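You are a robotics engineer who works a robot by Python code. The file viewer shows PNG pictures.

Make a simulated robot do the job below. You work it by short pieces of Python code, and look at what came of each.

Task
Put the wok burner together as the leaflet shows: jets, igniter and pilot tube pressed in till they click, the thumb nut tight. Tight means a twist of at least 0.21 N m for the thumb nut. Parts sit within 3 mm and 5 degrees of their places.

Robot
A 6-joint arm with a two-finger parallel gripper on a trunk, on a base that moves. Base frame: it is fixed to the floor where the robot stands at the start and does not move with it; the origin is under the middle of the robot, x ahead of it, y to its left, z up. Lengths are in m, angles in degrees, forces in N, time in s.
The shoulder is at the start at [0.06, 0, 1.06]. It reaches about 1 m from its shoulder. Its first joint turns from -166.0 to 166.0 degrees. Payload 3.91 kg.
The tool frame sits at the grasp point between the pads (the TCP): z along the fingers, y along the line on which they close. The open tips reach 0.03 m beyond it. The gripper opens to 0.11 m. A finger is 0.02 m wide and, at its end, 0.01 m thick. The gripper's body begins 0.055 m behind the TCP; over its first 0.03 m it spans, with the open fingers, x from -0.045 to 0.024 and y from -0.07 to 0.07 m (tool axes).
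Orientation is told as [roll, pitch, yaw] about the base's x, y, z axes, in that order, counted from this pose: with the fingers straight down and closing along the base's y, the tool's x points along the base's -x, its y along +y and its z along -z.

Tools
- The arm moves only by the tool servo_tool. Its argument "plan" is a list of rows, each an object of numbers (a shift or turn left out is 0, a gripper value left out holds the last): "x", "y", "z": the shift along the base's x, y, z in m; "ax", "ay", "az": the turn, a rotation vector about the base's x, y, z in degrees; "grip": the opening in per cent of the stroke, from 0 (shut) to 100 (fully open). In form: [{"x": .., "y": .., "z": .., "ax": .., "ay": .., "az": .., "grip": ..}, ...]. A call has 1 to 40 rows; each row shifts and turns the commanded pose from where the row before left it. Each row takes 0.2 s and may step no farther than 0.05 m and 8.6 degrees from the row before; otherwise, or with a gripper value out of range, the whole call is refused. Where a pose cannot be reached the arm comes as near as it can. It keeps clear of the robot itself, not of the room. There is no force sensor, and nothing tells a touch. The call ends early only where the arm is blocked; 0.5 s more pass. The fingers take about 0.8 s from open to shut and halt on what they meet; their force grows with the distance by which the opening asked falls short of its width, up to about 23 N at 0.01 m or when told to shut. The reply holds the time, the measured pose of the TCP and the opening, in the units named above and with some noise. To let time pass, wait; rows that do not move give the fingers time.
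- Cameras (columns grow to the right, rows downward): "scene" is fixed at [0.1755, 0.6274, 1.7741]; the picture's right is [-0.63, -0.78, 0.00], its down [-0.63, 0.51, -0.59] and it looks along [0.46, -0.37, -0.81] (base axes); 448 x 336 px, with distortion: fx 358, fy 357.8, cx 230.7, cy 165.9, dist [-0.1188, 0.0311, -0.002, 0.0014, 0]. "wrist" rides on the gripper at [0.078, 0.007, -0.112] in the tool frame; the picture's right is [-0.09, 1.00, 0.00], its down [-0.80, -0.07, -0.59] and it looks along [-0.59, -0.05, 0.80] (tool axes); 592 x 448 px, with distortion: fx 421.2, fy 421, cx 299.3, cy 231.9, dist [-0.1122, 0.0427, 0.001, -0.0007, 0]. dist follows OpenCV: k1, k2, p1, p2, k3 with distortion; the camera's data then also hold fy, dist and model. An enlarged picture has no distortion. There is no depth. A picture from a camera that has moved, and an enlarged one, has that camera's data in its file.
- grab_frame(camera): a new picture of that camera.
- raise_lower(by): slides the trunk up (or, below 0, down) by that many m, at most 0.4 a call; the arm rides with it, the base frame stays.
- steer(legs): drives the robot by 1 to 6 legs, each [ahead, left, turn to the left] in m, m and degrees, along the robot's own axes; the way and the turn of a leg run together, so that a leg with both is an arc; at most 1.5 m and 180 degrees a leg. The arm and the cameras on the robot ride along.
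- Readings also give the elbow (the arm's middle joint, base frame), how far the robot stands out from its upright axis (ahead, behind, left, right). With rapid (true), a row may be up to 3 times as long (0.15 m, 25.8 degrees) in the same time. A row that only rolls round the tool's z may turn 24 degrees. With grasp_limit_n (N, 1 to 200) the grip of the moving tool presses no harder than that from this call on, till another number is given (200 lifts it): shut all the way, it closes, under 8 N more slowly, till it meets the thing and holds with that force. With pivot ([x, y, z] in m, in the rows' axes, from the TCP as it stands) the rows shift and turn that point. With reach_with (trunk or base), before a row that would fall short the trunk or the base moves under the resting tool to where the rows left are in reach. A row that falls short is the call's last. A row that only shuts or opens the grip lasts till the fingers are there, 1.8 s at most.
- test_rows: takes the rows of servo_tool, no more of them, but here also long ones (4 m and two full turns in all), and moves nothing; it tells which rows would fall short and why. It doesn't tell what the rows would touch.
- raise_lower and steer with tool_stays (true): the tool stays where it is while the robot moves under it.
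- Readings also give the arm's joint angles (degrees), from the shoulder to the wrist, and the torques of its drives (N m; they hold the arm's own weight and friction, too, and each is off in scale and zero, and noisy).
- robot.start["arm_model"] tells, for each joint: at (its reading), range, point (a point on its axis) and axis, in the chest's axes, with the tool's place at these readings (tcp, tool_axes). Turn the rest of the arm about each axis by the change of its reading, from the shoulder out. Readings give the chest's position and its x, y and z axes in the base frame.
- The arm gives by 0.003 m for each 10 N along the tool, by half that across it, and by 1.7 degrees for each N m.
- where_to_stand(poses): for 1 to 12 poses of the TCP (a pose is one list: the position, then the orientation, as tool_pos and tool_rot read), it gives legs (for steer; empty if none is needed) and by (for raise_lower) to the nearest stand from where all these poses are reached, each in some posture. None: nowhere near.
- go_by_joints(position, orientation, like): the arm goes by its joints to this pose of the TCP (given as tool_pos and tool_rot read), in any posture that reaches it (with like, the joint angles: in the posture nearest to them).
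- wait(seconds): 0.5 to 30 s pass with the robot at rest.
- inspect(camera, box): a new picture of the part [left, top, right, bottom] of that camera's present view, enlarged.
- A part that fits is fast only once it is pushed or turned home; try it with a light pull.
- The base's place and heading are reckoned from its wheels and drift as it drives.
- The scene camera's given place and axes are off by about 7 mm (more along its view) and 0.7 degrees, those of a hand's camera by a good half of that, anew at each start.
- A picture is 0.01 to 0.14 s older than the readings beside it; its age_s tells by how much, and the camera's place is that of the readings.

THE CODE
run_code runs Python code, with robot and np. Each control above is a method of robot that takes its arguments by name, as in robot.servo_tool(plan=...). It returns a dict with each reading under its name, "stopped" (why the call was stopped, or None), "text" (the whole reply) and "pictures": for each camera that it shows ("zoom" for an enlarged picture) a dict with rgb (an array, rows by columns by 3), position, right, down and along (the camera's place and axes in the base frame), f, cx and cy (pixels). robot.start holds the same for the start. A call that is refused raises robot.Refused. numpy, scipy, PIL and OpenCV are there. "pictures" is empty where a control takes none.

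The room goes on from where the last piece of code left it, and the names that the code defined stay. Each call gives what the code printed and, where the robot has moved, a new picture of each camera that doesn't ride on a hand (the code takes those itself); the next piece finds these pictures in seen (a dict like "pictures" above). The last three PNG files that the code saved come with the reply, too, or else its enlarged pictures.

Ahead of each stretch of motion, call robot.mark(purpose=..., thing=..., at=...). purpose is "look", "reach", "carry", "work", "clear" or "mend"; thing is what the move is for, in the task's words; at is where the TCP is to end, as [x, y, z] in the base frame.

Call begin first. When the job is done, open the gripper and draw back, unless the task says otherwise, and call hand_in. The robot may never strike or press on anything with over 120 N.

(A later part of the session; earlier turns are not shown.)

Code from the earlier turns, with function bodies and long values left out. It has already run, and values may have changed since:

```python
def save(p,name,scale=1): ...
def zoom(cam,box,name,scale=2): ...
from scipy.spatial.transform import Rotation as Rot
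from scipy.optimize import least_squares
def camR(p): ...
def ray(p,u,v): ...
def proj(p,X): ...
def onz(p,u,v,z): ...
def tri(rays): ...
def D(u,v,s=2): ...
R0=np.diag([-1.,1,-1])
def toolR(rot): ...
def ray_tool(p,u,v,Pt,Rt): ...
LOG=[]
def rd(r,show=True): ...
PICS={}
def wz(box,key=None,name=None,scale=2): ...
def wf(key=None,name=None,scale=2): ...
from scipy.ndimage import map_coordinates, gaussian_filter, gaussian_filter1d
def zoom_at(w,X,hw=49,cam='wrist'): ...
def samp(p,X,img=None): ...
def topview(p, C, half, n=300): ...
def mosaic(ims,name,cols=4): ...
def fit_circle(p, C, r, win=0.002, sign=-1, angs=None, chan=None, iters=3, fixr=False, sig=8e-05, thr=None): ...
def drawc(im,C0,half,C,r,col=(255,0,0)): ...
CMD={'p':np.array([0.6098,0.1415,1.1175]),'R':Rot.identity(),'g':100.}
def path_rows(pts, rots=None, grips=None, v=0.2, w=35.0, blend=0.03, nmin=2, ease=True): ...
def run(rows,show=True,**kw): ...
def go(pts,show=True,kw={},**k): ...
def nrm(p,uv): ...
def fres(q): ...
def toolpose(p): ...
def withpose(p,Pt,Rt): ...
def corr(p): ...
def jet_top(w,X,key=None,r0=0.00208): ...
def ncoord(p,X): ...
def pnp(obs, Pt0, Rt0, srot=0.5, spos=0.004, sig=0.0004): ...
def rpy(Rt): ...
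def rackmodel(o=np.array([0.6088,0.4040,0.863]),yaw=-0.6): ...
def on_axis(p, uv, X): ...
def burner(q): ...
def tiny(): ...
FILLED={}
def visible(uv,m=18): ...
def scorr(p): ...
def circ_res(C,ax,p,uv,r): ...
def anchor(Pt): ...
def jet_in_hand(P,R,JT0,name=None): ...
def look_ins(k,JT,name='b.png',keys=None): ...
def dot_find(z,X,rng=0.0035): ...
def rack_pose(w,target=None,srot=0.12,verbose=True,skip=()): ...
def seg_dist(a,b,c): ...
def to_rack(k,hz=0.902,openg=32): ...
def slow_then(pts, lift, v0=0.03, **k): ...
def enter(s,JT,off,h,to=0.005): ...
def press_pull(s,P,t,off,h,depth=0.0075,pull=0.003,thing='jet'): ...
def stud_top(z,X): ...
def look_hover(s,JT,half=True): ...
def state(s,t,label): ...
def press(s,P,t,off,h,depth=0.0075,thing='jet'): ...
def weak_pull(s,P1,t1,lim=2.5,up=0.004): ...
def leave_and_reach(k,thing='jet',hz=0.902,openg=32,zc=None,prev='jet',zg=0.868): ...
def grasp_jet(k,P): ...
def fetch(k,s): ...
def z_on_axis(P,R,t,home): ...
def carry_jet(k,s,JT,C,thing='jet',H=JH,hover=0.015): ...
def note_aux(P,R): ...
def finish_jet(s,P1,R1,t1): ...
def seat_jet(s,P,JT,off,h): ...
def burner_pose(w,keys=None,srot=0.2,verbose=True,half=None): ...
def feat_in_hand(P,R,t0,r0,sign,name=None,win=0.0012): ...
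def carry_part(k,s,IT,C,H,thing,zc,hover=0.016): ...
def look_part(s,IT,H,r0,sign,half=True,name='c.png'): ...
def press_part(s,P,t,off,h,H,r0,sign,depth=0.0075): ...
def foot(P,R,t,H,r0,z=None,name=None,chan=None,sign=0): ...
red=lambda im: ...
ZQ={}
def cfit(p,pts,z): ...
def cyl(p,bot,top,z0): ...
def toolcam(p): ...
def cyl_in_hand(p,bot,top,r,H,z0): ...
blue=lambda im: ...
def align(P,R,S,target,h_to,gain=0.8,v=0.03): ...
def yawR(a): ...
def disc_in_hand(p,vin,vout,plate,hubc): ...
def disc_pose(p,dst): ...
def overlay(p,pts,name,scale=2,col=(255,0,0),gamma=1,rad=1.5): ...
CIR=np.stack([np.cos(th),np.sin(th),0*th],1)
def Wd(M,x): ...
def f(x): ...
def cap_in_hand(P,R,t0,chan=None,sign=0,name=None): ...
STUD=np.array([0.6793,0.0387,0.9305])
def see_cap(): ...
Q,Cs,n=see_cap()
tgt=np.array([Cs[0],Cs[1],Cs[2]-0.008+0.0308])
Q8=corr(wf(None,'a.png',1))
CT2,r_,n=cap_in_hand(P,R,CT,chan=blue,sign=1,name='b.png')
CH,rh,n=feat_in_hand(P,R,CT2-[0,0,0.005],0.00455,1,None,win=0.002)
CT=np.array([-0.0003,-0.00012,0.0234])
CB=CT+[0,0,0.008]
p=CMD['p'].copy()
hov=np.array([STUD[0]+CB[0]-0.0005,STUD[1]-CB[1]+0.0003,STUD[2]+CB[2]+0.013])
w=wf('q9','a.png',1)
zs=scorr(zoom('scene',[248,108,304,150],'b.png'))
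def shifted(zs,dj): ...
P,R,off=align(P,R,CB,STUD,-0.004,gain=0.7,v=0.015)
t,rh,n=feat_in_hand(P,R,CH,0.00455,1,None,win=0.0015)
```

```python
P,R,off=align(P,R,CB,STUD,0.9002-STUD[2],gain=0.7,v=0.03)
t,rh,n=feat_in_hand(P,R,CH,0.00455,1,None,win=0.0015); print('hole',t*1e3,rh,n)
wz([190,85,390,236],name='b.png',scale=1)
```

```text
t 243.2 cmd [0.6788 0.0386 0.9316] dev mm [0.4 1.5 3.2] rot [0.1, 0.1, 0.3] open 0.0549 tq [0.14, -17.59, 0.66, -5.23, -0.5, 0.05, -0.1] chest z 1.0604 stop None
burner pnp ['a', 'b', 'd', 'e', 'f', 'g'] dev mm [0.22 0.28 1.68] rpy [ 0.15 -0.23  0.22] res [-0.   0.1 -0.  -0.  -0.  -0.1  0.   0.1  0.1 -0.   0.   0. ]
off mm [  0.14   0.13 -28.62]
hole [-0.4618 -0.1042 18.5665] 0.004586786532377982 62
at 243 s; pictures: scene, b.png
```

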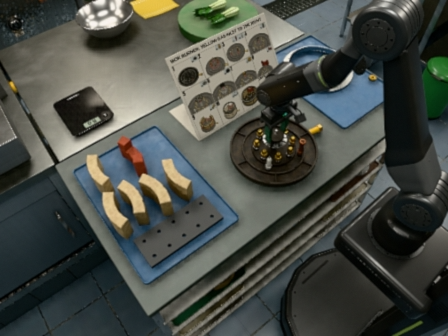

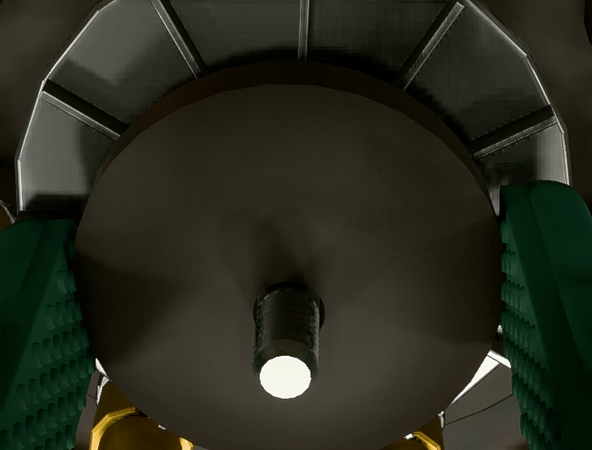

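```python
anchor(P-[0,0,0.0015]); p=CMD['p'].copy()
robot.mark(purpose='clear',thing='cap',at=[float(x) for x in p])
run([{'grip':62}],show=False)
rows=path_rows([[p[0],p[1],0.99],[0.6985,-0.535,0.975],[0.6985,-0.535,0.90]],rots=[None,yawR(90),None],v=0.19,w=34,blend=[0.022,0.05],grips=[(0.2,42)])
print(len(rows),robot.test_rows(plan=rows)['text'])
robot.mark(purpose='reach',thing='thumb nut',at=[0.6985,-0.535,0.855])
r=run(rows)
w=wf('q10','a.png',1); Q=corr(w); print(Q['Pt'],rpy(Q['Rt']))
zn=corr(zoom_at(Q,np.array([0.698,-0.535,0.831]),hw=60)); save(zn,'b.png',2)
```

```text
20 every row is in reach
t 248.7 cmd [ 0.6985 -0.535   0.9   ] dev mm [ 1.2 -0.7  1.1] rot [0.1, -0.3, 89.8] open 0.0463 tq [1.01, -32.2, 0.67, -9.58, -0.95, -0.07, -0.1] chest z 1.0597 stop None
[ 0.7005 -0.5359  0.9013] [-0.036  -0.3907 89.7009]
at 249 s; pictures: scene, a.png, b.png
```

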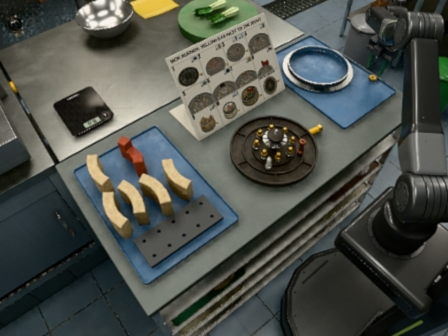

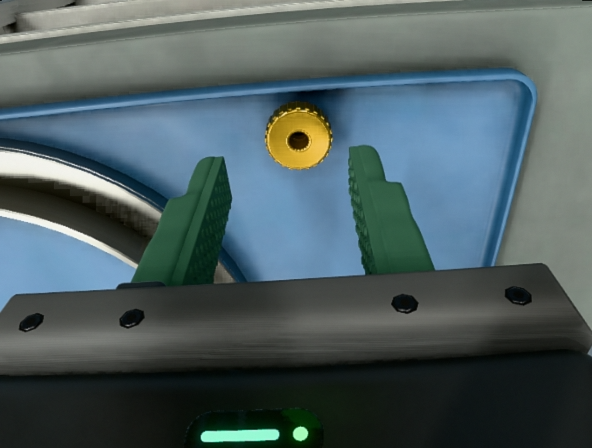

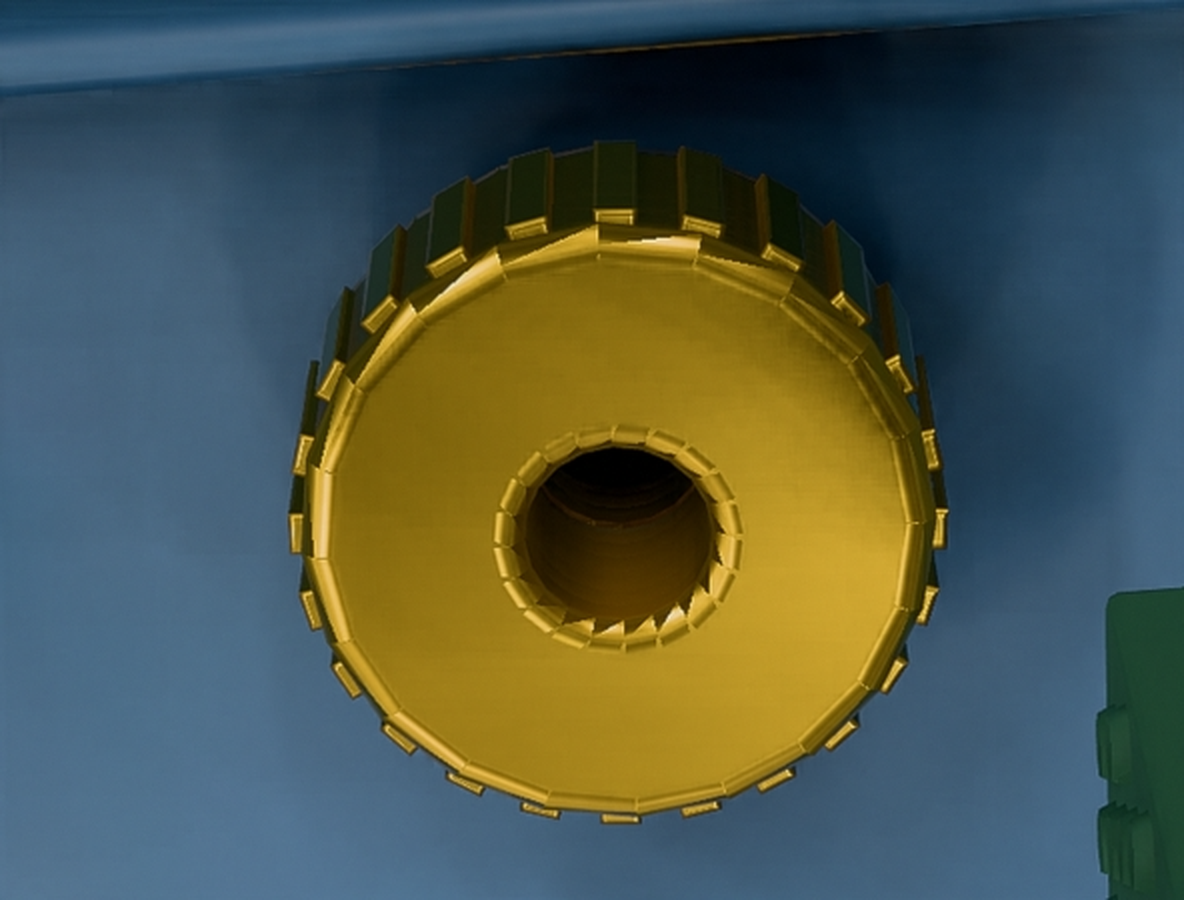

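```python
top,e=tri([ray(zn,*D(618,539)),ray(ZQ['nut'],*D(607,512))]); print('top',top,e)
ribs=[(615,209),(704,222),(528,222),(785,251),(445,254),(853,303),(375,309),(906,370),(325,379),(937,449),(298,453),(945,528),(290,533),(932,607),(306,611),(899,678),(341,683),(846,738),(396,742),(779,784),(463,787),(702,812),(540,815),(621,823)]
for z0 in (0.8235,0.825,0.8265):
    x,e=cyl(zn,[(615,141),(703,151),(529,152),(780,183),(451,186),(846,233),(388,238)],ribs,z0); print(z0,x,e,'top',on_axis(zn,D(618,539),x[:3]))
q8=corr(PICS['q8']); print(tri([ray(q8,116,242.5),ray(zn,*D(618,539))]))
print('scene',tri([ray(ZQ['s_small'],*D(512,186)),ray(zn,*D(618,539))]))
f_=onz(zn,*D(600,52),0.8235); print('rim foot',f_)
tiny()
```

```text
top [ 0.6961 -0.5341  0.8368] [np.float64(0.000910617918665703), np.float64(0.0009106179186658399)]
0.8235 [ 0.6969 -0.5319  0.0159  0.8327] 0.00010729527319091464 top [ 0.6969 -0.5319  0.8336]
0.825 [ 0.6968 -0.5326  0.0158  0.8342] 0.00010646099798763617 top [ 0.6968 -0.5326  0.835 ]
0.8265 [ 0.6968 -0.5332  0.0156  0.8356] 0.00010562671363244062 top [ 0.6968 -0.5332  0.8364]
(array([ 0.6959, -0.5353,  0.84  ]), [np.float64(0.0008048829706256145), np.float64(0.000804882970625683)])
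scene (array([ 0.696 , -0.5353,  0.8406]), [np.float64(0.0005926206697933007), np.float64(0.0005926206697934984)])
rim foot [ 0.696  -0.5521  0.8235]
at 249 s; pictures: t.png
```

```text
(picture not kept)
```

```python
anchor(Q['Pt']-0.2*(Q['Pt']-CMD['p']))
tgt=np.array([0.6968,-0.5338,0.8565])
run(path_rows([[tgt[0],tgt[1],0.875],tgt],v=0.07,blend=0.012,grips=[(0,39)])+[{'grip':34},{'grip':29},{'grip':0}])
Qa=corr(wf()); zn1=withpose(wz([222,118,352,216]),Qa['Pt'],Qa['Rt']); print(Qa['Pt'])
robot.mark(purpose='carry',thing='thumb nut',at=[float(STUD[0]),float(STUD[1]),0.958])
go([CMD['p']+[0,0,0.014]],v=0.025)
Qb=corr(wf(None,'a.png',1)); P,R=Qb['Pt'],Qb['Rt']; zn2=withpose(wz([222,118,352,216],name='b.png'),P,R)
zs9=scorr(zoom('scene',[345,52,401,94],'c.png'))
```

```text
t 251.9 cmd [ 0.6968 -0.5338  0.8565] dev mm [-0.8  1.6 -1. ] rot [-0.1, -0.1, 89.9] open 0.0288 tq [1.58, -31.31, 0.78, -9.79, -0.9, -0.02, -0.19] chest z 1.0597 stop None
[ 0.6968 -0.5314  0.8561]
t 253.2 cmd [ 0.6968 -0.5338  0.8705] dev mm [-0.3  1.8  1. ] rot [-0.1, -0.1, 89.9] open 0.0288 tq [0.78, -32.04, 0.72, -10.04, -0.95, 0.0, -0.13] chest z 1.0597 stop None
at 253 s; pictures: scene, a.png, b.png, c.png
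```

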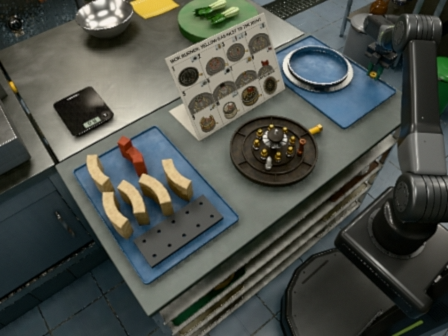

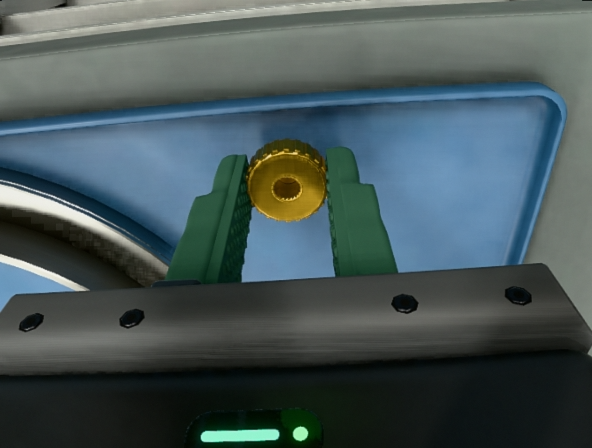

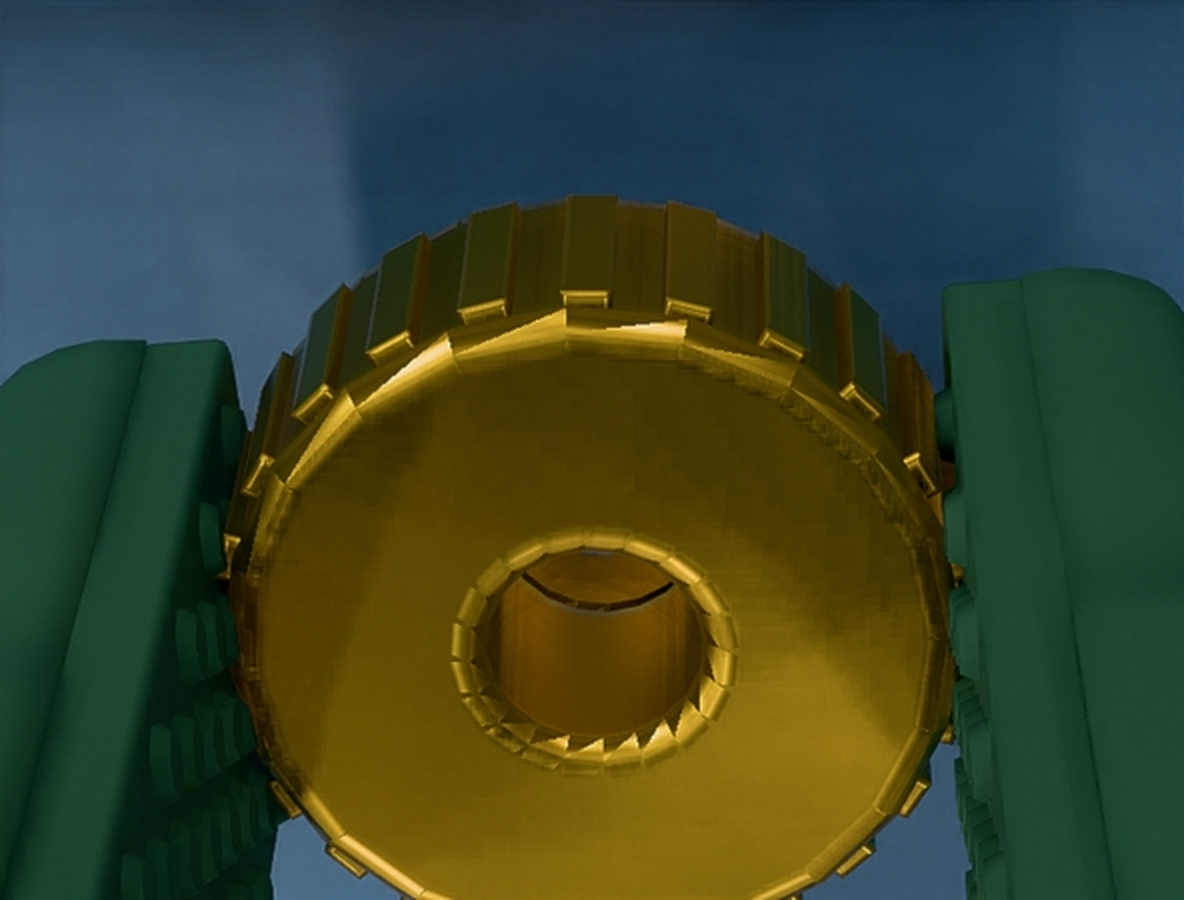

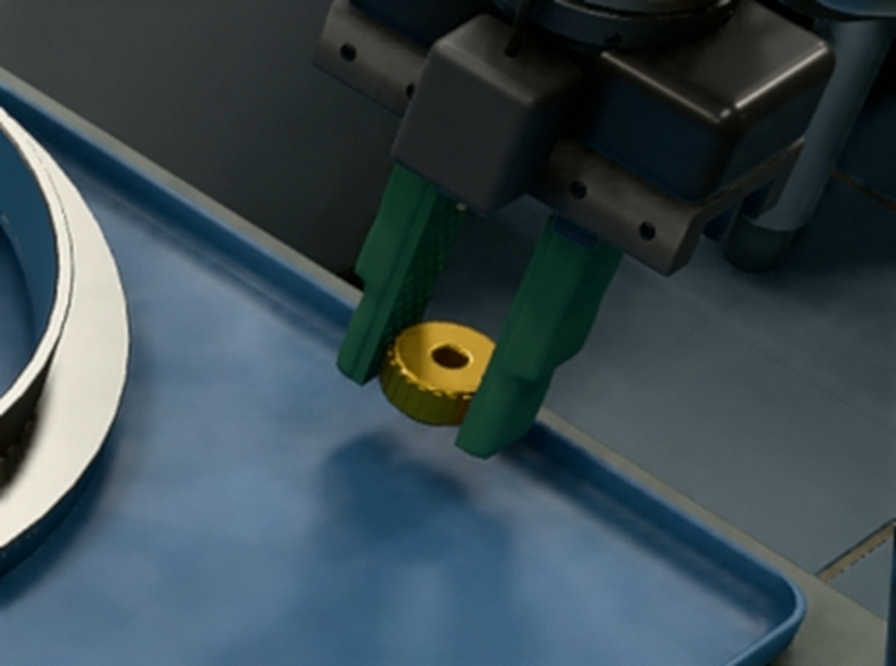

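```python
rt=[(586,290),(690,302),(482,304),(783,337),(387,339),(865,398),(309,399),(926,472),(253,475),(225,557),(921,803),(279,804),(859,863),(341,864)]; rb=[(592,195),(693,206),(493,208),(785,242),(404,245)]
for rr in (0.0154,0.0156,0.0158):
    q,e=cyl_in_hand(zn2,rb,rt,rr,0.009,0.02); print(rr,q*1e3,e*1e3,'top',on_axis(toolcam(zn2),D(594,651),q[:3])*1e3)
q,e=cyl_in_hand(zn2,rb,rt,0.0156,0.009,0.02); NT=on_axis(toolcam(zn2),D(594,651),q[:3]); NB=NT+[0,0,0.0135]
anchor(P); p=CMD['p'].copy(); Rh=yawR(172).as_matrix()@R0
hov=STUD+[0,0,0.012]-Rh@NB
rows=path_rows([[p[0],p[1],0.995],[hov[0],hov[1],0.995],hov],rots=[None,yawR(172),None],v=0.14,w=34,blend=[0.06,0.016])
print(hov,len(rows),robot.test_rows(plan=rows)['text']); tiny()
```

```text
0.0154 [ 0.6595 -0.0223 17.9428  8.948 ] 0.15631110723685407 top [ 0.6645 -0.0567 17.2128]
0.0156 [-0.3443 -0.1673 19.6761  9.0617] 0.15853097645925596 top [-0.3392 -0.2022 18.9363]
0.0158 [-1.348  -0.3122 21.4095  9.1754] 0.16075089863425152 top [-1.3429 -0.3476 20.6597]
[0.6796 0.0385 0.9749] 27 every row is in reach
at 253 s; pictures: scene, t.png
```

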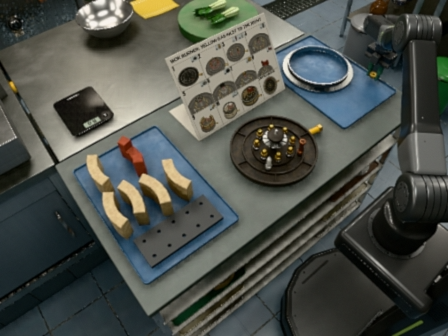

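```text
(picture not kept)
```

```python
NT=np.array([0.0003,-0.0001,0.0178]); NB=NT+[0,0,0.0145]
r=run(rows); print(r['text'])
RBIAS2=Rot.from_euler('xyz',[0,0,0.1],degrees=True).as_matrix()
w=wf(None,'a.png',1); P,R=burner_pose(w,srot=0.4)
print('off',(P+R@NB-STUD)*1e3)
zn3=withpose(wz([222,118,352,216],name='b.png',scale=1),P,R)
zs=scorr(zoom('scene',[248,108,304,150],'c.png'))
overlay(shifted(zs,[1.6,-0.7]),np.r_[P+(NT+CIR*0.015)@R.T,[P+R@NT],[FILLED[k] for k in 'abcdefgh'],[STUD]],'c.png',2)
```

```text
t 259.6 cmd [0.6796 0.0385 0.9749] dev mm [-0.   1.2 -1.4] rot [-0.1, -0.1, 172.0] open 0.0287 tq [0.91, -19.13, 0.74, -7.26, -0.78, -0.12, -0.16] chest z 1.0599 stop None
clock: 259.6
tool_pos: [0.6796, 0.0397, 0.9735]
tool_rot: [-0.1, -0.1, 172.0]
opening: 0.0287
joint angles: [-12.7, 34.7, 0.0, 93.7, 0.1, 51.5, -159.4]
joint torques: [0.91, -19.13, 0.74, -7.26, -0.78, -0.12, -0.16]
elbow: [0.4203, 0.0466, 1.4434]
joints allow a turn about the tool's z of: [330.0, -10.0]
trunk travel left (down, up): [-0.475, 0.065]
robot x, y, heading: [0.1552, -0.0023, 0.0]
stands out: [0.622, 0.28, 0.28, 0.28]
chest position: [0.1609, 0.0015, 1.0599]
chest axes: [[1.0, 0.0008, -0.0011], [-0.0008, 1.0, -0.0002], [0.0011, 0.0002, 1.0]]
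burner pnp ['a', 'b', 'd', 'e', 'h'] dev mm [ 0.61 -0.99 -2.49] rpy [  0.11  -0.3  172.13] res [ 0.   0.1 -0.   0.   0.  -0.  -0.1 -0.   0.  -0.1]
off [ 1.0567 -1.2161  9.6446]
at 260 s; pictures: scene, a.png, b.png, c.png
```

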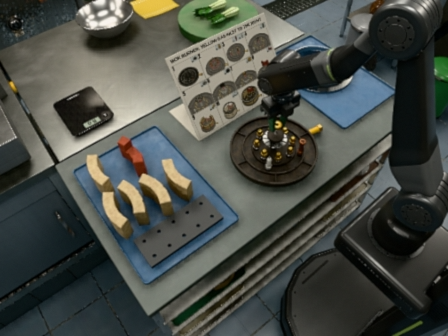

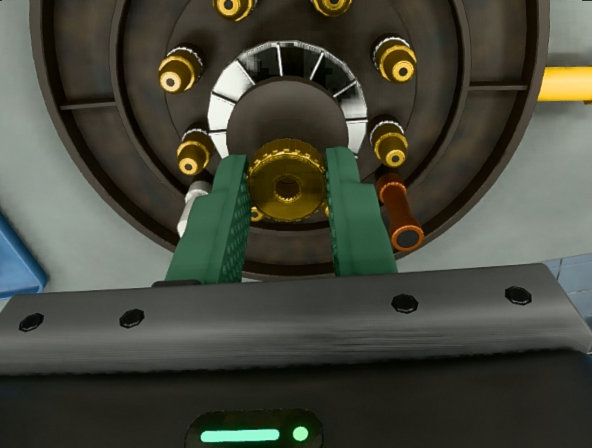

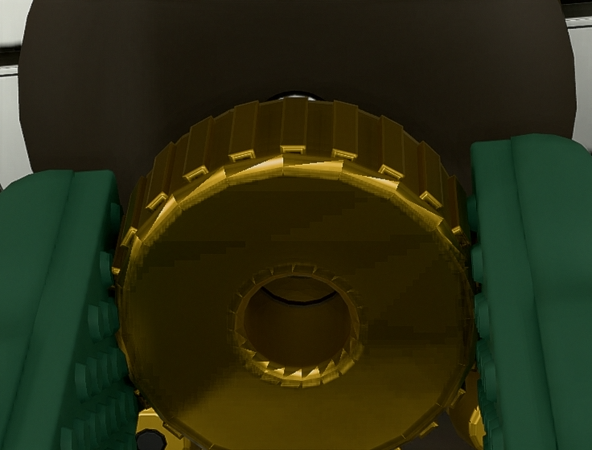

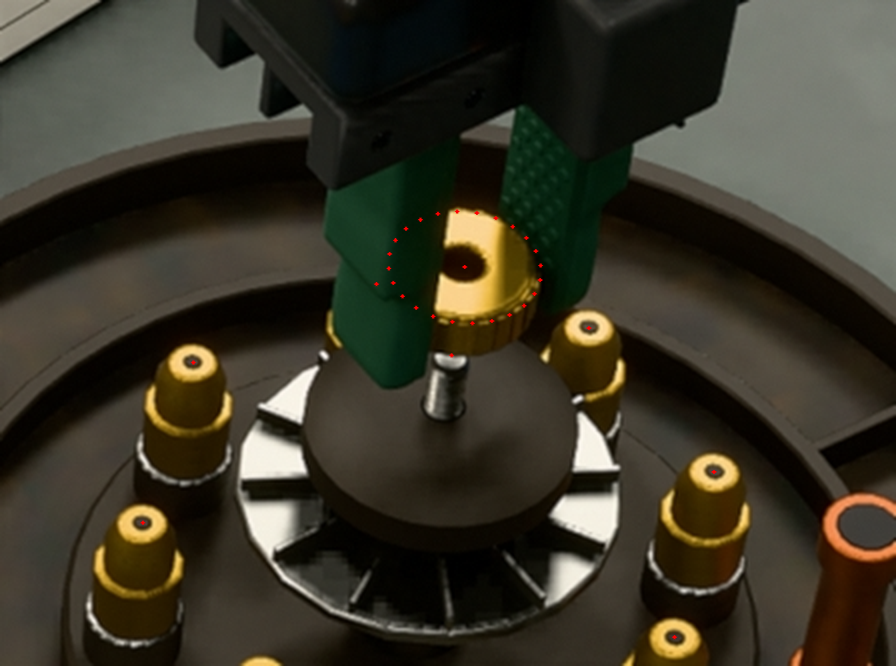

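```python
RB_T=Rot.from_euler('xyz',[0.13,-0.26,0.15],degrees=True).as_matrix(); RBIAS2=RB_T
P,R,off=align(P,R,NB,STUD,0.002,gain=0.8,v=0.025)
assert np.linalg.norm(off[:2])<0.0013
P,R,off=align(P,R,NB,STUD,-0.004,gain=0.7,v=0.015)
wz([222,118,352,216],name='b.png',scale=1)
```

```text
t 260.6 cmd [0.6794 0.0384 0.9648] dev mm [-0.7  0.8  0.4] rot [-0.1, -0.1, 172.0] open 0.0287 tq [1.23, -19.73, 0.69, -7.11, -0.75, -0.1, -0.18] chest z 1.0599 stop None
burner pnp ['a', 'b', 'd', 'e', 'h'] dev mm [ 0.1  -0.24  0.35] rpy [  0.11  -0.3  172.15] res [ 0.   0.1 -0.1  0.  -0.  -0.   0.  -0.   0.1 -0.1]
off mm [ 0.31 -0.48  2.35]
t 262.0 cmd [0.6793 0.0385 0.9588] dev mm [-1.   1.3  0.1] rot [-0.1, -0.1, 172.0] open 0.0287 tq [1.49, -19.2, 0.74, -7.64, -0.85, -0.03, -0.15] chest z 1.0599 stop None
burner pnp ['a', 'b', 'd', 'e', 'h'] dev mm [ 0.38 -0.29  0.11] rpy [  0.11  -0.3  172.15] res [-0.   0.   0.   0.1 -0.1 -0.   0.  -0.   0.1 -0. ]
off mm [ 0.47 -0.43 -3.89]
at 262 s; pictures: scene, b.png
```

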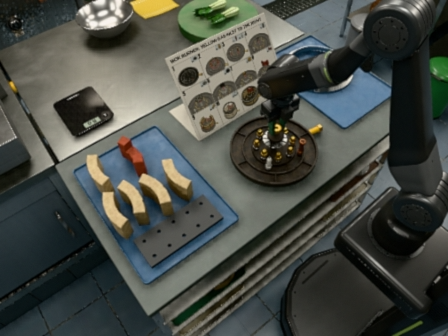

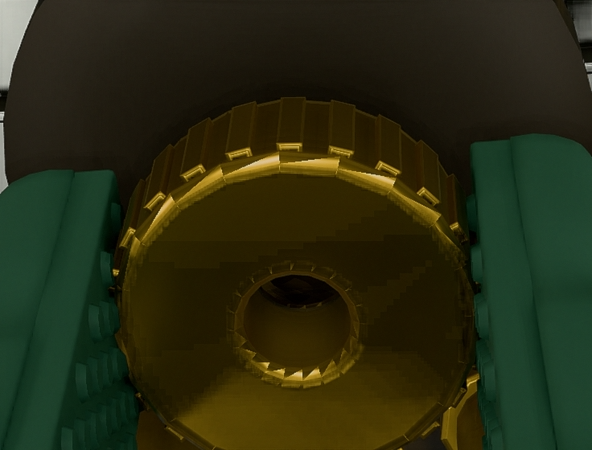

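```python
robot.mark(purpose='work',thing='thumb nut',at=[0.6793,0.0387,0.947])
P,R,off=align(P,R,NB,STUD,-0.008,gain=0.6,v=0.012)
wz([222,118,352,216],name='b.png',scale=1)
```

```text
t 263.1 cmd [0.6794 0.0385 0.9548] dev mm [-1.4  1.6  1.3] rot [-0.1, -0.1, 172.0] open 0.0287 tq [1.64, -19.28, 0.76, -7.28, -0.81, -0.02, -0.16] chest z 1.0599 stop None
burner pnp ['a', 'b', 'd', 'e', 'h'] dev mm [-0.15 -0.11  0.4 ] rpy [  0.12  -0.3  172.15] res [ 0.1  0.1 -0.1  0.  -0.  -0.1  0.   0.   0.  -0.1]
off mm [ 0.04 -0.29 -7.6 ]
at 263 s; pictures: scene, b.png
```

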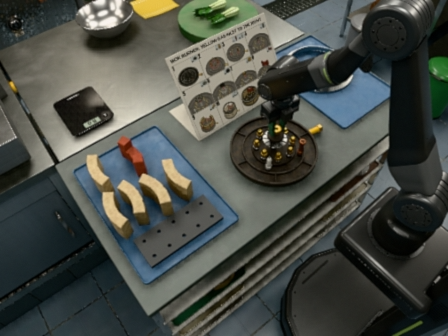

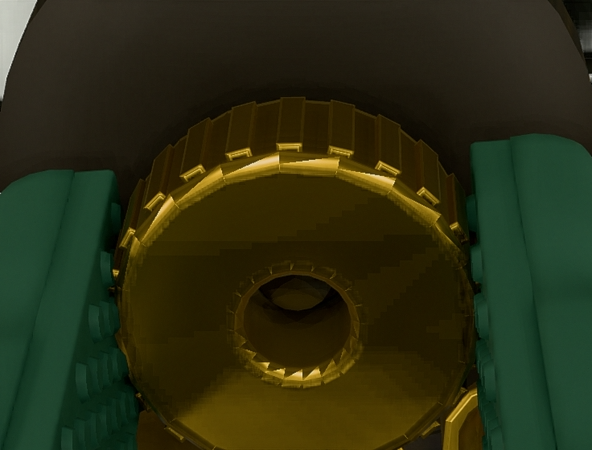

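```python
P,R,off=align(P,R,NB,STUD,-0.012,gain=0.6,v=0.012)
wz([222,118,352,216],name='b.png',scale=1)
```

```text
t 264.0 cmd [0.6792 0.0386 0.9508] dev mm [-3.   0.6  3.8] rot [-0.1, 0.0, 172.0] open 0.0283 tq [-0.05, -14.87, 0.73, -6.19, -0.49, -0.6, -0.08] chest z 1.0602 stop None
burner pnp ['a', 'b', 'd', 'e', 'h'] dev mm [-0.18  0.2   2.99] rpy [  0.11  -0.27 172.15] res [-0.   0.1 -0.1 -0.   0.  -0.1 -0.   0.   0.1 -0.1]
off mm [-0.15  0.09 -9.01]
at 264 s; pictures: scene, b.png
```

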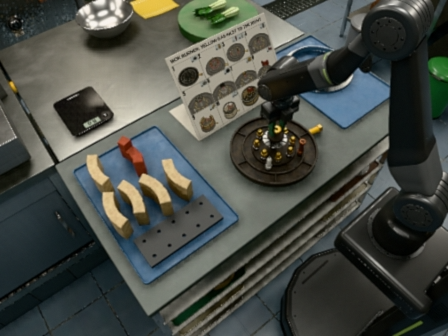

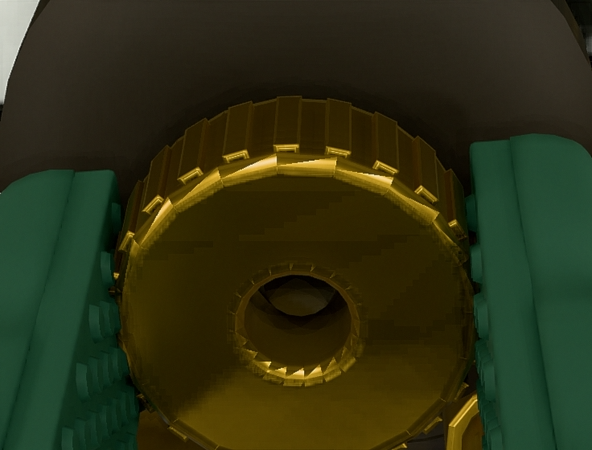

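```python
def roll_rows(a,step=23.):
    n=int(np.ceil(abs(a)/step))+1; wg=np.r_[0.5,np.ones(n-2),0.5]; wg=wg/wg.sum()*a
    return [{'az':float(x)} for x in wg]
rows=roll_rows(-320); print(robot.test_rows(plan=rows)['text'])
r=run(rows)
def nut_state(name='b.png'):
    w=wf(); P,R=burner_pose(w,srot=0.3); z=withpose(wz([222,118,352,216],name=name,scale=1),P,R)
    print('hand',P,'axis off',np.round((P+R@NB-STUD)*1e3,2)); return P,R,z
P,R,z=nut_state()
```

```text
every row is in reach
t 267.5 cmd [0.6792 0.0386 0.9508] dev mm [-1.6  1.5  2.2] rot [0.1, 0.2, -147.9] open 0.0283 tq [-0.65, -18.09, 0.72, -6.43, -0.43, -0.34, -0.05] chest z 1.06 stop None
burner pnp ['a', 'b', 'c', 'e', 'f', 'h'] dev mm [-0.12 -0.04  1.8 ] rpy [   0.24   -0.21 -147.78] res [ 0.   0.1 -0.  -0.   0.1 -0.  -0.   0.  -0.   0.  -0.  -0.1]
hand [0.6791 0.0385 0.9526] axis off [ -0.07  -0.1  -10.2 ]
at 267 s; pictures: scene, b.png
```

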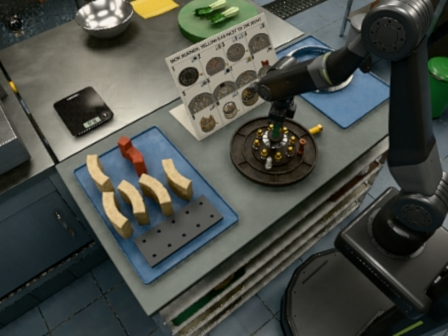

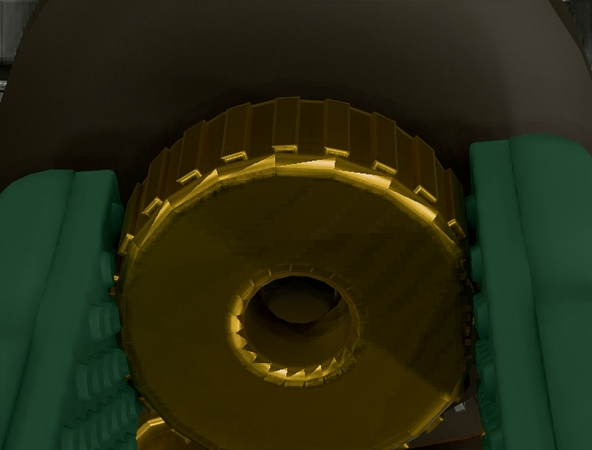

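```python
def stroke(back=322,fwd=322,dxy=(0,0),dz=0.0):
    rows=[{'grip':35},{'az':8.0,'x':float(dxy[0]),'y':float(dxy[1]),'z':float(dz)}]
    n=int(np.ceil((back-16)/23.8)); rows+=[{'az':(back-16)/n}]*n+[{'az':8.0},{'grip':0}]
    n=int(np.ceil((fwd-16)/23.8)); rows+=[{'az':-8.0}]+[{'az':-(fwd-16)/n}]*n+[{'az':-8.0}]
    return run(rows)
def nut_height(P,R,z,name=None):
    # nut top from the ring round its hole, on the stud's axis
    X=np.array([0.6793,0.0387,NH[-1]]); C,r_,e,n=fit_circle(z,X,0.0043,0.0016,sign=0,iters=4,angs=np.arange(0,360,3.))
    return C,r_,n
def stud_vs_nut(P,R,z):
    return None
anchor(P); CMD['p'][2]=0.9508
r=stroke(back=322,fwd=324,dxy=(0.0002,0.0002),dz=0.0)
P,R,z=nut_state()
```

```text
t 275.5 cmd [0.6793 0.0387 0.9508] dev mm [-0.8  0.4 -0.5] rot [0.0, -0.1, -150.0] open 0.0289 tq [0.48, -21.22, 0.7, -6.4, -0.66, 0.38, -0.11] chest z 1.0606 stop None
burner pnp ['a', 'b', 'c', 'e', 'f', 'h'] dev mm [ 0.59  0.2  -1.73] rpy [   0.05   -0.37 -149.86] res [-0.   0.  -0.   0.   0.1  0.   0.  -0.1 -0.1  0.   0.1 -0. ]
hand [0.6798 0.0389 0.9491] axis off [  0.59   0.34 -13.73]
at 275 s; pictures: scene, b.png
```

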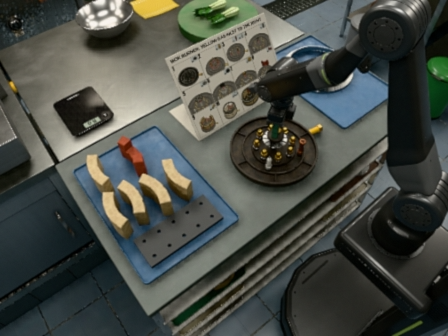

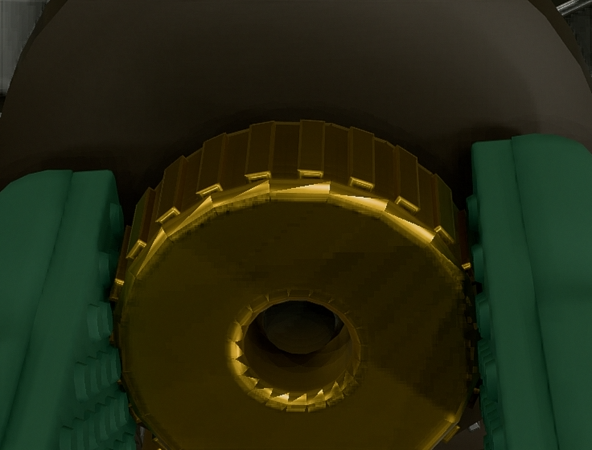

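```python
AX=np.array([0.6794,0.0387,0])
def nut_top(z,guess):
    # height at which the hole's bevel ring is centred on the stud's axis
    best=None; im=gaussian_filter(np.log(z['rgb'].astype(float).sum(2)+30),1.0); gy,gx=np.gradient(im); g=np.hypot(gx,gy)
    a=np.radians(np.arange(0,360,3.)); U=np.stack([np.cos(a),np.sin(a),0*a],1)
    hs=np.arange(guess-0.003,guess+0.003,0.00005); sc=[]
    for h in hs:
        sc.append(max(np.mean(np.sqrt(samp(z,AX+[0,0,h]+U*r_,g))) for r_ in (0.0050,0.00515,0.0053,0.00545)))
    return hs[int(np.argmax(sc))]
print('manual',on_axis(z,(297,349),AX),'auto',nut_top(z,0.9337))
r=stroke(back=324,fwd=324)
P,R,z=nut_state(); print('auto',nut_top(z,0.9326))
```

```text
manual [0.6794 0.0388 0.9338] auto 0.9350499999999995
t 283.3 cmd [0.6793 0.0387 0.9508] dev mm [-0.8  0.5 -0.5] rot [0.1, 0.0, -150.0] open 0.0292 tq [0.5, -20.95, 0.72, -6.53, -0.7, 0.52, -0.08] chest z 1.0606 stop None
burner pnp ['a', 'b', 'c', 'e', 'f', 'h'] dev mm [ 0.56  0.26 -1.76] rpy [   0.24   -0.16 -149.92] res [ 0.   0.   0.   0.1  0.  -0.1 -0.1  0.1  0.  -0.  -0.  -0. ]
hand [0.6798 0.039  0.949 ] axis off [  0.72   0.36 -13.76]
auto 0.9338999999999995
at 283 s; pictures: scene, b.png
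```

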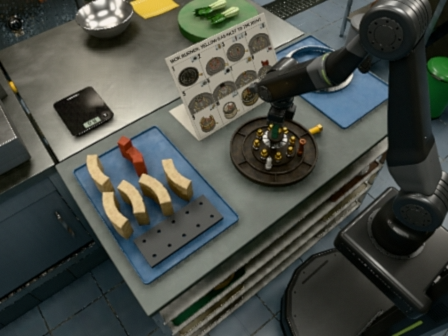

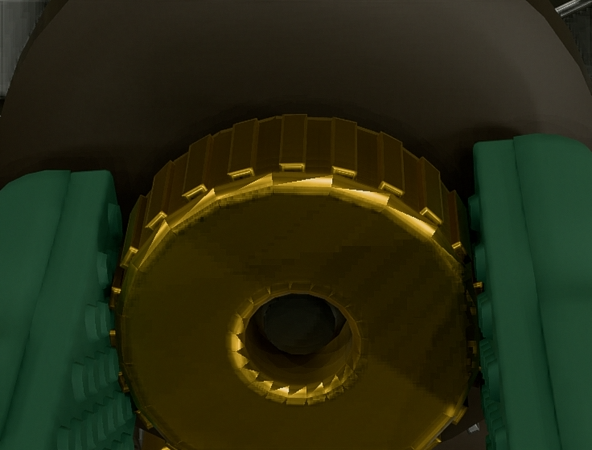

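```python
g=0.9328
for i in range(2):
    r=stroke(back=324,fwd=324)
    P,R,z=nut_state(); h=nut_top(z,g); print('auto',h,'advance mm',(g+0.00112-h)*1e3)
    if abs(r['joint torques'][6]+0.09)>0.12 or g+0.00112-h<0.0008: break
    g=h-0.00112
zs=scorr(zoom('scene',[248,112,304,154],'c.png'))
```

```text
t 291.3 cmd [0.6793 0.0387 0.9508] dev mm [-0.7  0.5 -0.4] rot [-0.1, 0.0, -150.0] open 0.0293 tq [0.29, -21.4, 0.64, -6.64, -0.71, 0.32, -0.05] chest z 1.0606 stop None
burner pnp ['a', 'b', 'c', 'e', 'f', 'h'] dev mm [ 0.73  0.3  -1.7 ] rpy [   0.1    -0.15 -149.82] res [-0.1 -0.   0.1  0.1 -0.  -0.1 -0.  -0.   0.   0.   0.  -0. ]
hand [0.68   0.039  0.9491] axis off [  0.85   0.48 -13.7 ]
auto 0.9327499999999996 advance mm 1.1700000000003374
t 299.4 cmd [0.6793 0.0387 0.9508] dev mm [-1.4  1.2  0.3] rot [-0.1, -0.1, -149.5] open 0.0293 tq [0.83, -18.04, 0.74, -6.02, -0.32, 0.19, 0.2] chest z 1.0606 stop None
burner pnp ['a', 'b', 'c', 'e', 'f', 'h'] dev mm [ 0.51  0.21 -0.07] rpy [   0.2    -0.24 -149.53] res [ 0.1  0.1 -0.   0.   0.1 -0.  -0.   0.  -0.1  0.  -0.  -0.1]
hand [0.6798 0.0389 0.9507] axis off [  0.61   0.32 -12.07]
auto 0.9321799999999992 advance mm 0.5700000000004035
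at 299 s; pictures: scene, b.png, c.png
```

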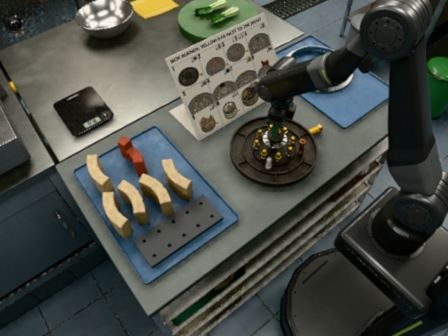

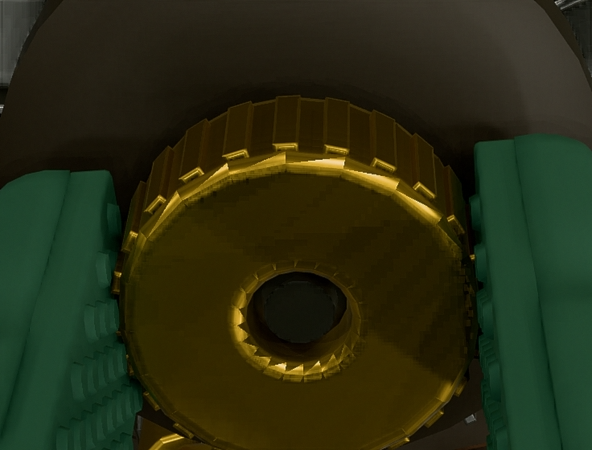

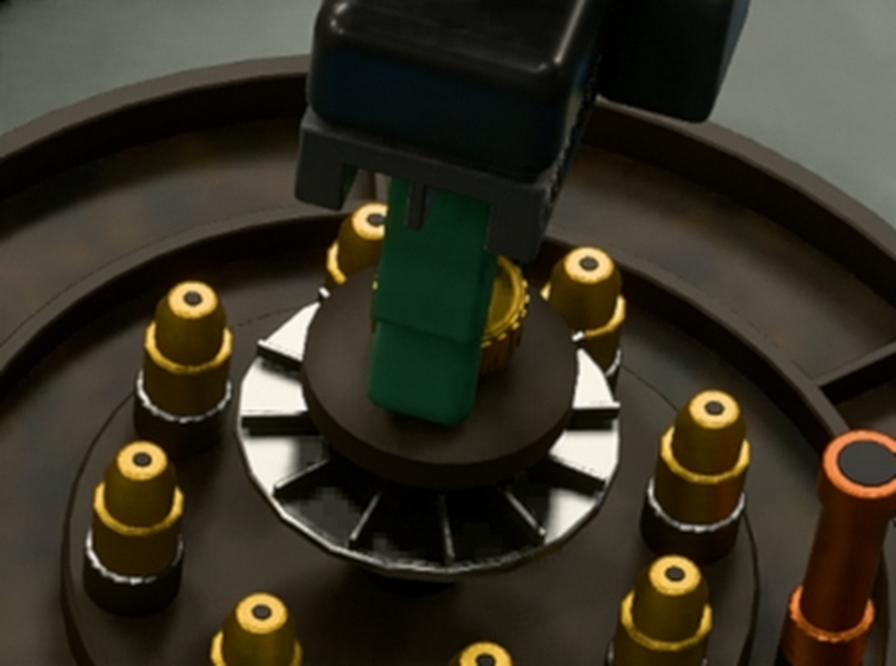

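```python
held=[LOG[-1]['joint torques'][6]]; yh=[]
for i in range(3):
    r=rd(robot.wait(seconds=0.5),False); held.append(r['joint torques'][6]); yh.append(r['tool_rot'][2])
print('held',held,yh)
free=[L['joint torques'][6] for L in LOG if abs(L['tool_rot'][2]+149)<2 and L['clock']<295]; print('after free strokes',free)
print('all unloaded: mean',np.mean([L['joint torques'][6] for L in LOG if L['clock']<295]),np.std([L['joint torques'][6] for L in LOG if L['clock']<295]))
tiny()
```

```text
held [0.2, -0.11, -0.28, -0.08] [-149.6, -149.6, -149.6]
after free strokes [-0.05, -0.11, -0.08, -0.05]
all unloaded: mean -0.12241935483870969 0.04647876670505013
at 301 s; pictures: scene, t.png
```

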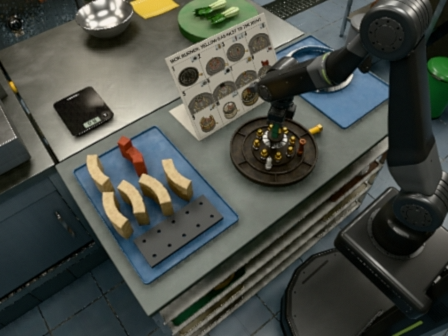

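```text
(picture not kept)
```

```python
zb=wz([222,118,352,216],name='a.png',scale=1)
res=[]
for a in (-3.5,-3.5):
    r=run([{'az':a/2},{'az':a/2}]); res.append((r['joint torques'][6],r['tool_rot'][2],CMD['R'].as_euler('xyz',degrees=True)[2]))
print(res)
P,R,z=nut_state(); print(nut_top(z,0.932))
```

```text
t 301.7 cmd [0.6793 0.0387 0.9508] dev mm [-1.   1.5  0.2] rot [0.1, -0.1, -153.2] open 0.0293 tq [0.21, -17.86, 0.75, -5.7, -0.34, 0.21, 0.12] chest z 1.0606 stop None
t 302.5 cmd [0.6793 0.0387 0.9508] dev mm [-1.4  1.3  0.2] rot [0.0, 0.1, -156.7] open 0.0288 tq [-0.91, -19.76, 0.69, -7.49, -0.48, -0.06, 0.03] chest z 1.0605 stop None
[(0.12, -153.2, np.float64(-153.5)), (0.03, -156.7, np.float64(-156.99999999999997))]
burner pnp ['a', 'c', 'e', 'f', 'h'] dev mm [ 0.48  0.13 -0.13] rpy [   0.18   -0.25 -156.65] res [ 0.1  0.  -0.  -0.  -0.   0.   0.  -0.1 -0.  -0. ]
hand [0.6797 0.0389 0.9507] axis off [  0.59   0.22 -12.14]
0.9321999999999997
at 302 s; pictures: scene, a.png, b.png
```

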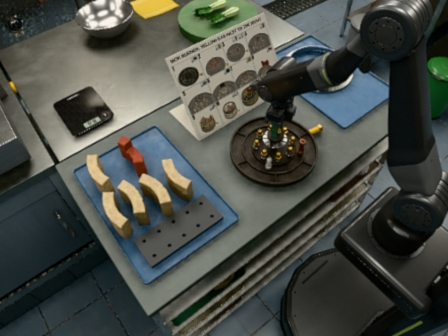

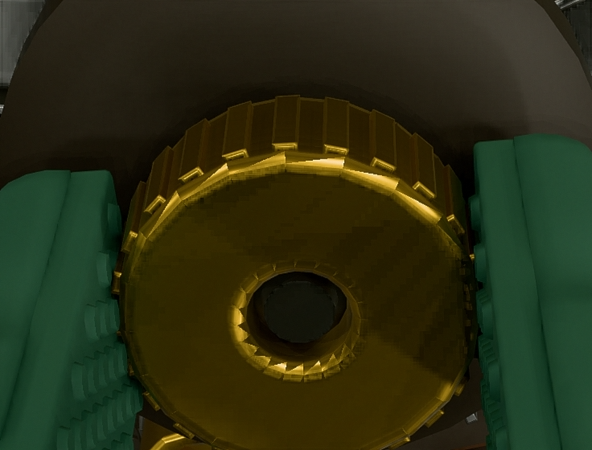

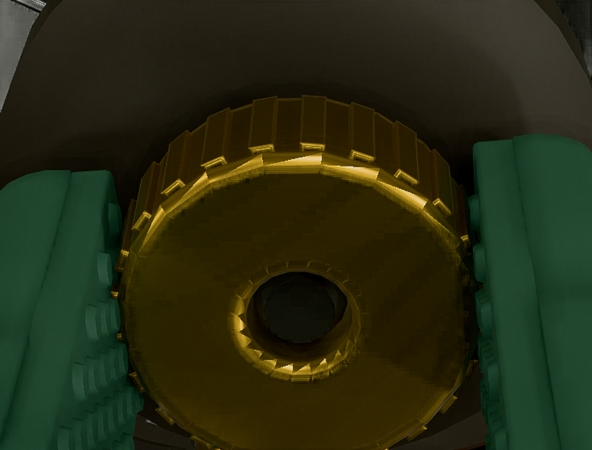

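```python
save(ZQ['s_br1'],'a.png',2); save(ZQ['s_br2'],'b.png',2); save(ZQ['s_br3'],'c.png',2)
```

```text
at 302 s; pictures: a.png, b.png, c.png
```

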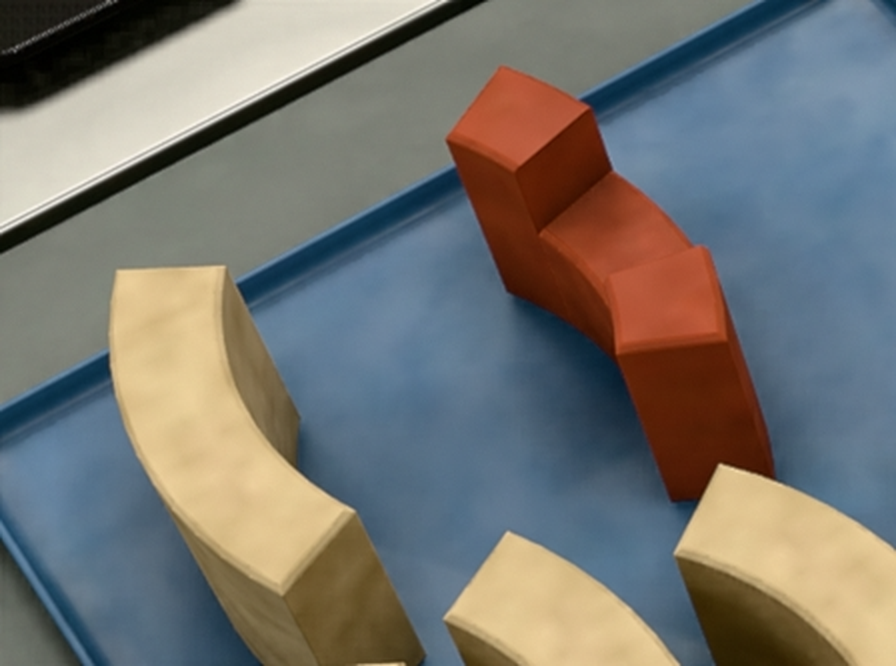

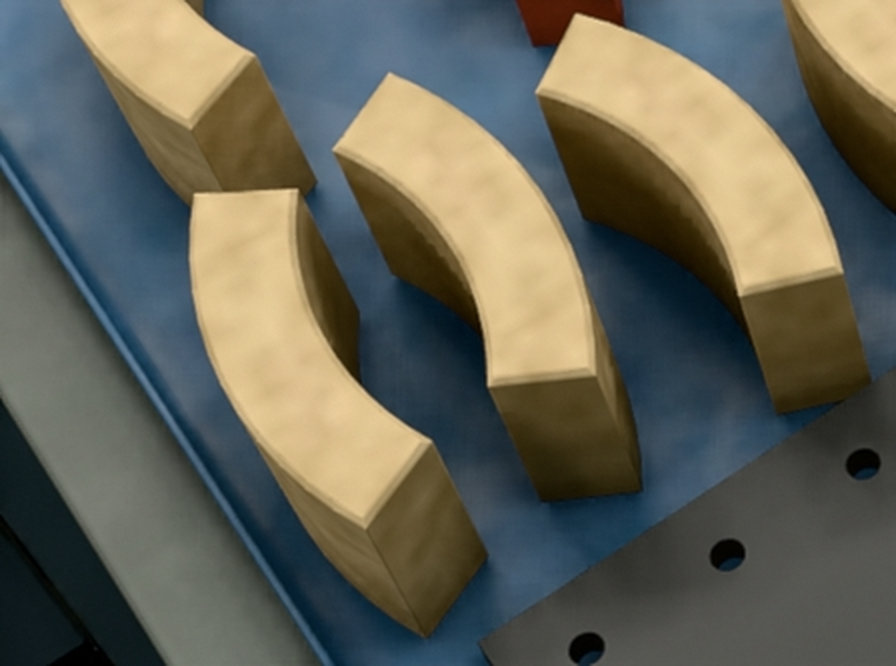

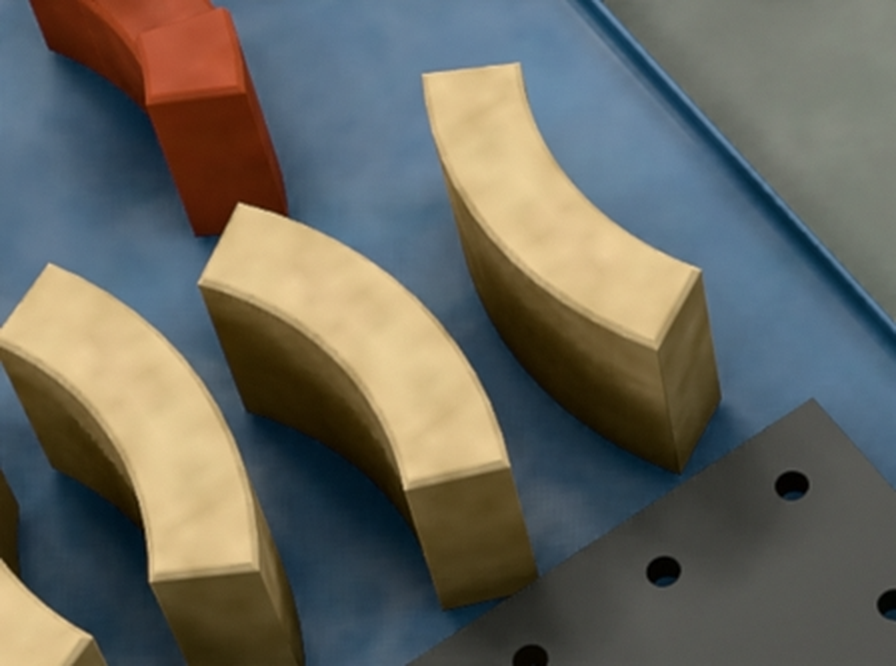

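```python
# corners: (side: +1 = far / larger x end, r: 'i' or 'o', level: 't' or 'b')
BO={'b1':('s_br1',90,[(1,'o','t',117,269),(1,'i','t',224,265),(-1,'i','t',356,513),(-1,'o','t',284,596),(-1,'i','b',425,655),(1,'i','b',299,418)]),
'red':('s_br1',-90,[(1,'i','t',447,141),(1,'o','t',502,66),(-1,'i','t',617,353),(-1,'o','t',725,343),(-1,'i','b',672,501),(1,'i','b',507,291)]),
'b2':('s_br2',90,[(1,'o','t',194,193),(1,'i','t',298,188),(-1,'i','t',432,443),(-1,'o','t',366,529),(-1,'o','b',426,637),(-1,'i','b',487,556),(1,'i','b',359,315)]),
'b3':('s_br2',-90,[(1,'i','t',333,151),(1,'o','t',390,72),(-1,'i','t',488,386),(-1,'o','t',596,375),(-1,'i','b',541,501),(-1,'o','b',642,490),(1,'i','b',391,274)]),
'b4':('s_br2',-90,[(1,'i','t',535,93),(1,'o','t',577,13),(-1,'i','t',739,295),(-1,'o','t',843,272),(-1,'i','b',779,413),(1,'i','b',583,219)]),
'b5':('s_br3',90,[(1,'o','t',422,74),(1,'i','t',520,63),(-1,'i','t',702,270),(-1,'o','t',657,349),(-1,'o','b',679,473),(-1,'i','b',721,398)])}
names=list(BO)
def corner(mid,phi,s,r,z,G):
    ri,ro,ha=G[:3]; rm=(ri+ro)/2; c=np.array(mid)-rm*np.array([np.cos(np.radians(phi)),np.sin(np.radians(phi))])
    a=np.radians(phi+s*ha); rr=ri if r=='i' else ro
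    return np.array([c[0]+rr*np.cos(a),c[1]+rr*np.sin(a),z])
def f(x):
    G=x[:3]; out=[]
    for j,k in enumerate(names):
        pic,ph0,pts=BO[k]; m=x[5+3*j:7+3*j]; ph=x[7+3*j]; H=x[4] if k=='red' else x[3]
        for s,r,l,u,v in pts:
            X=corner(m,ph,-s*np.sign(ph0),r,0.823+(H if l=='t' else 0),G); out+=list(proj(ZQ[pic],X)[0]-D(u,v))
    return np.array(out)
x0=np.r_[0.112,0.14,28,0.07,0.07,0.93,0.56,90,0.91,0.43,-90,0.78,0.585,90,0.77,0.507,-90,0.76,0.43,-90,0.765,0.37,90]
s=least_squares(f,x0,x_scale=[1e-3,1e-3,1,1e-3,1e-3]+[1e-3,1e-3,1]*6,loss='soft_l1'); print(s.x[:5],np.abs(s.fun).max(),np.std(s.fun))
BG=s.x[:5].copy(); BR={k:s.x[5+3*j:8+3*j].copy() for j,k in enumerate(names)}; print(BR)
a=ZQ['s_br1']; t1=onz(a,*D(516,171),0.823+BG[4]); t2=onz(a,*D(606,279),0.823+BG[4]); print('notch',t1,t2,np.linalg.norm(t1-t2),on_axis(a,D(540,235),t1))
sb=ZQ['s_burner']; c=np.array([0.6794,0.0387,0])
save(sb,'a.png',3)
```

```text
[ 0.1039  0.1355 30.1534  0.0759  0.0752] 1.4555890365936932 0.46094388759836064
{'b1': array([ 0.9313,  0.5589, 83.626 ]), 'red': array([  0.9305,   0.4193, -90.628 ]), 'b2': array([ 0.7736,  0.5841, 83.7237]), 'b3': array([  0.7751,   0.5054, -92.4056]), 'b4': array([  0.7581,   0.4377, -84.325 ]), 'b5': array([ 0.7644,  0.3768, 89.2155])}
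notch [0.9587 0.4383 0.8982] [0.9052 0.4381 0.8982] 0.05348475832867238 [0.9587 0.4385 0.8673]
at 302 s; pictures: a.png
```

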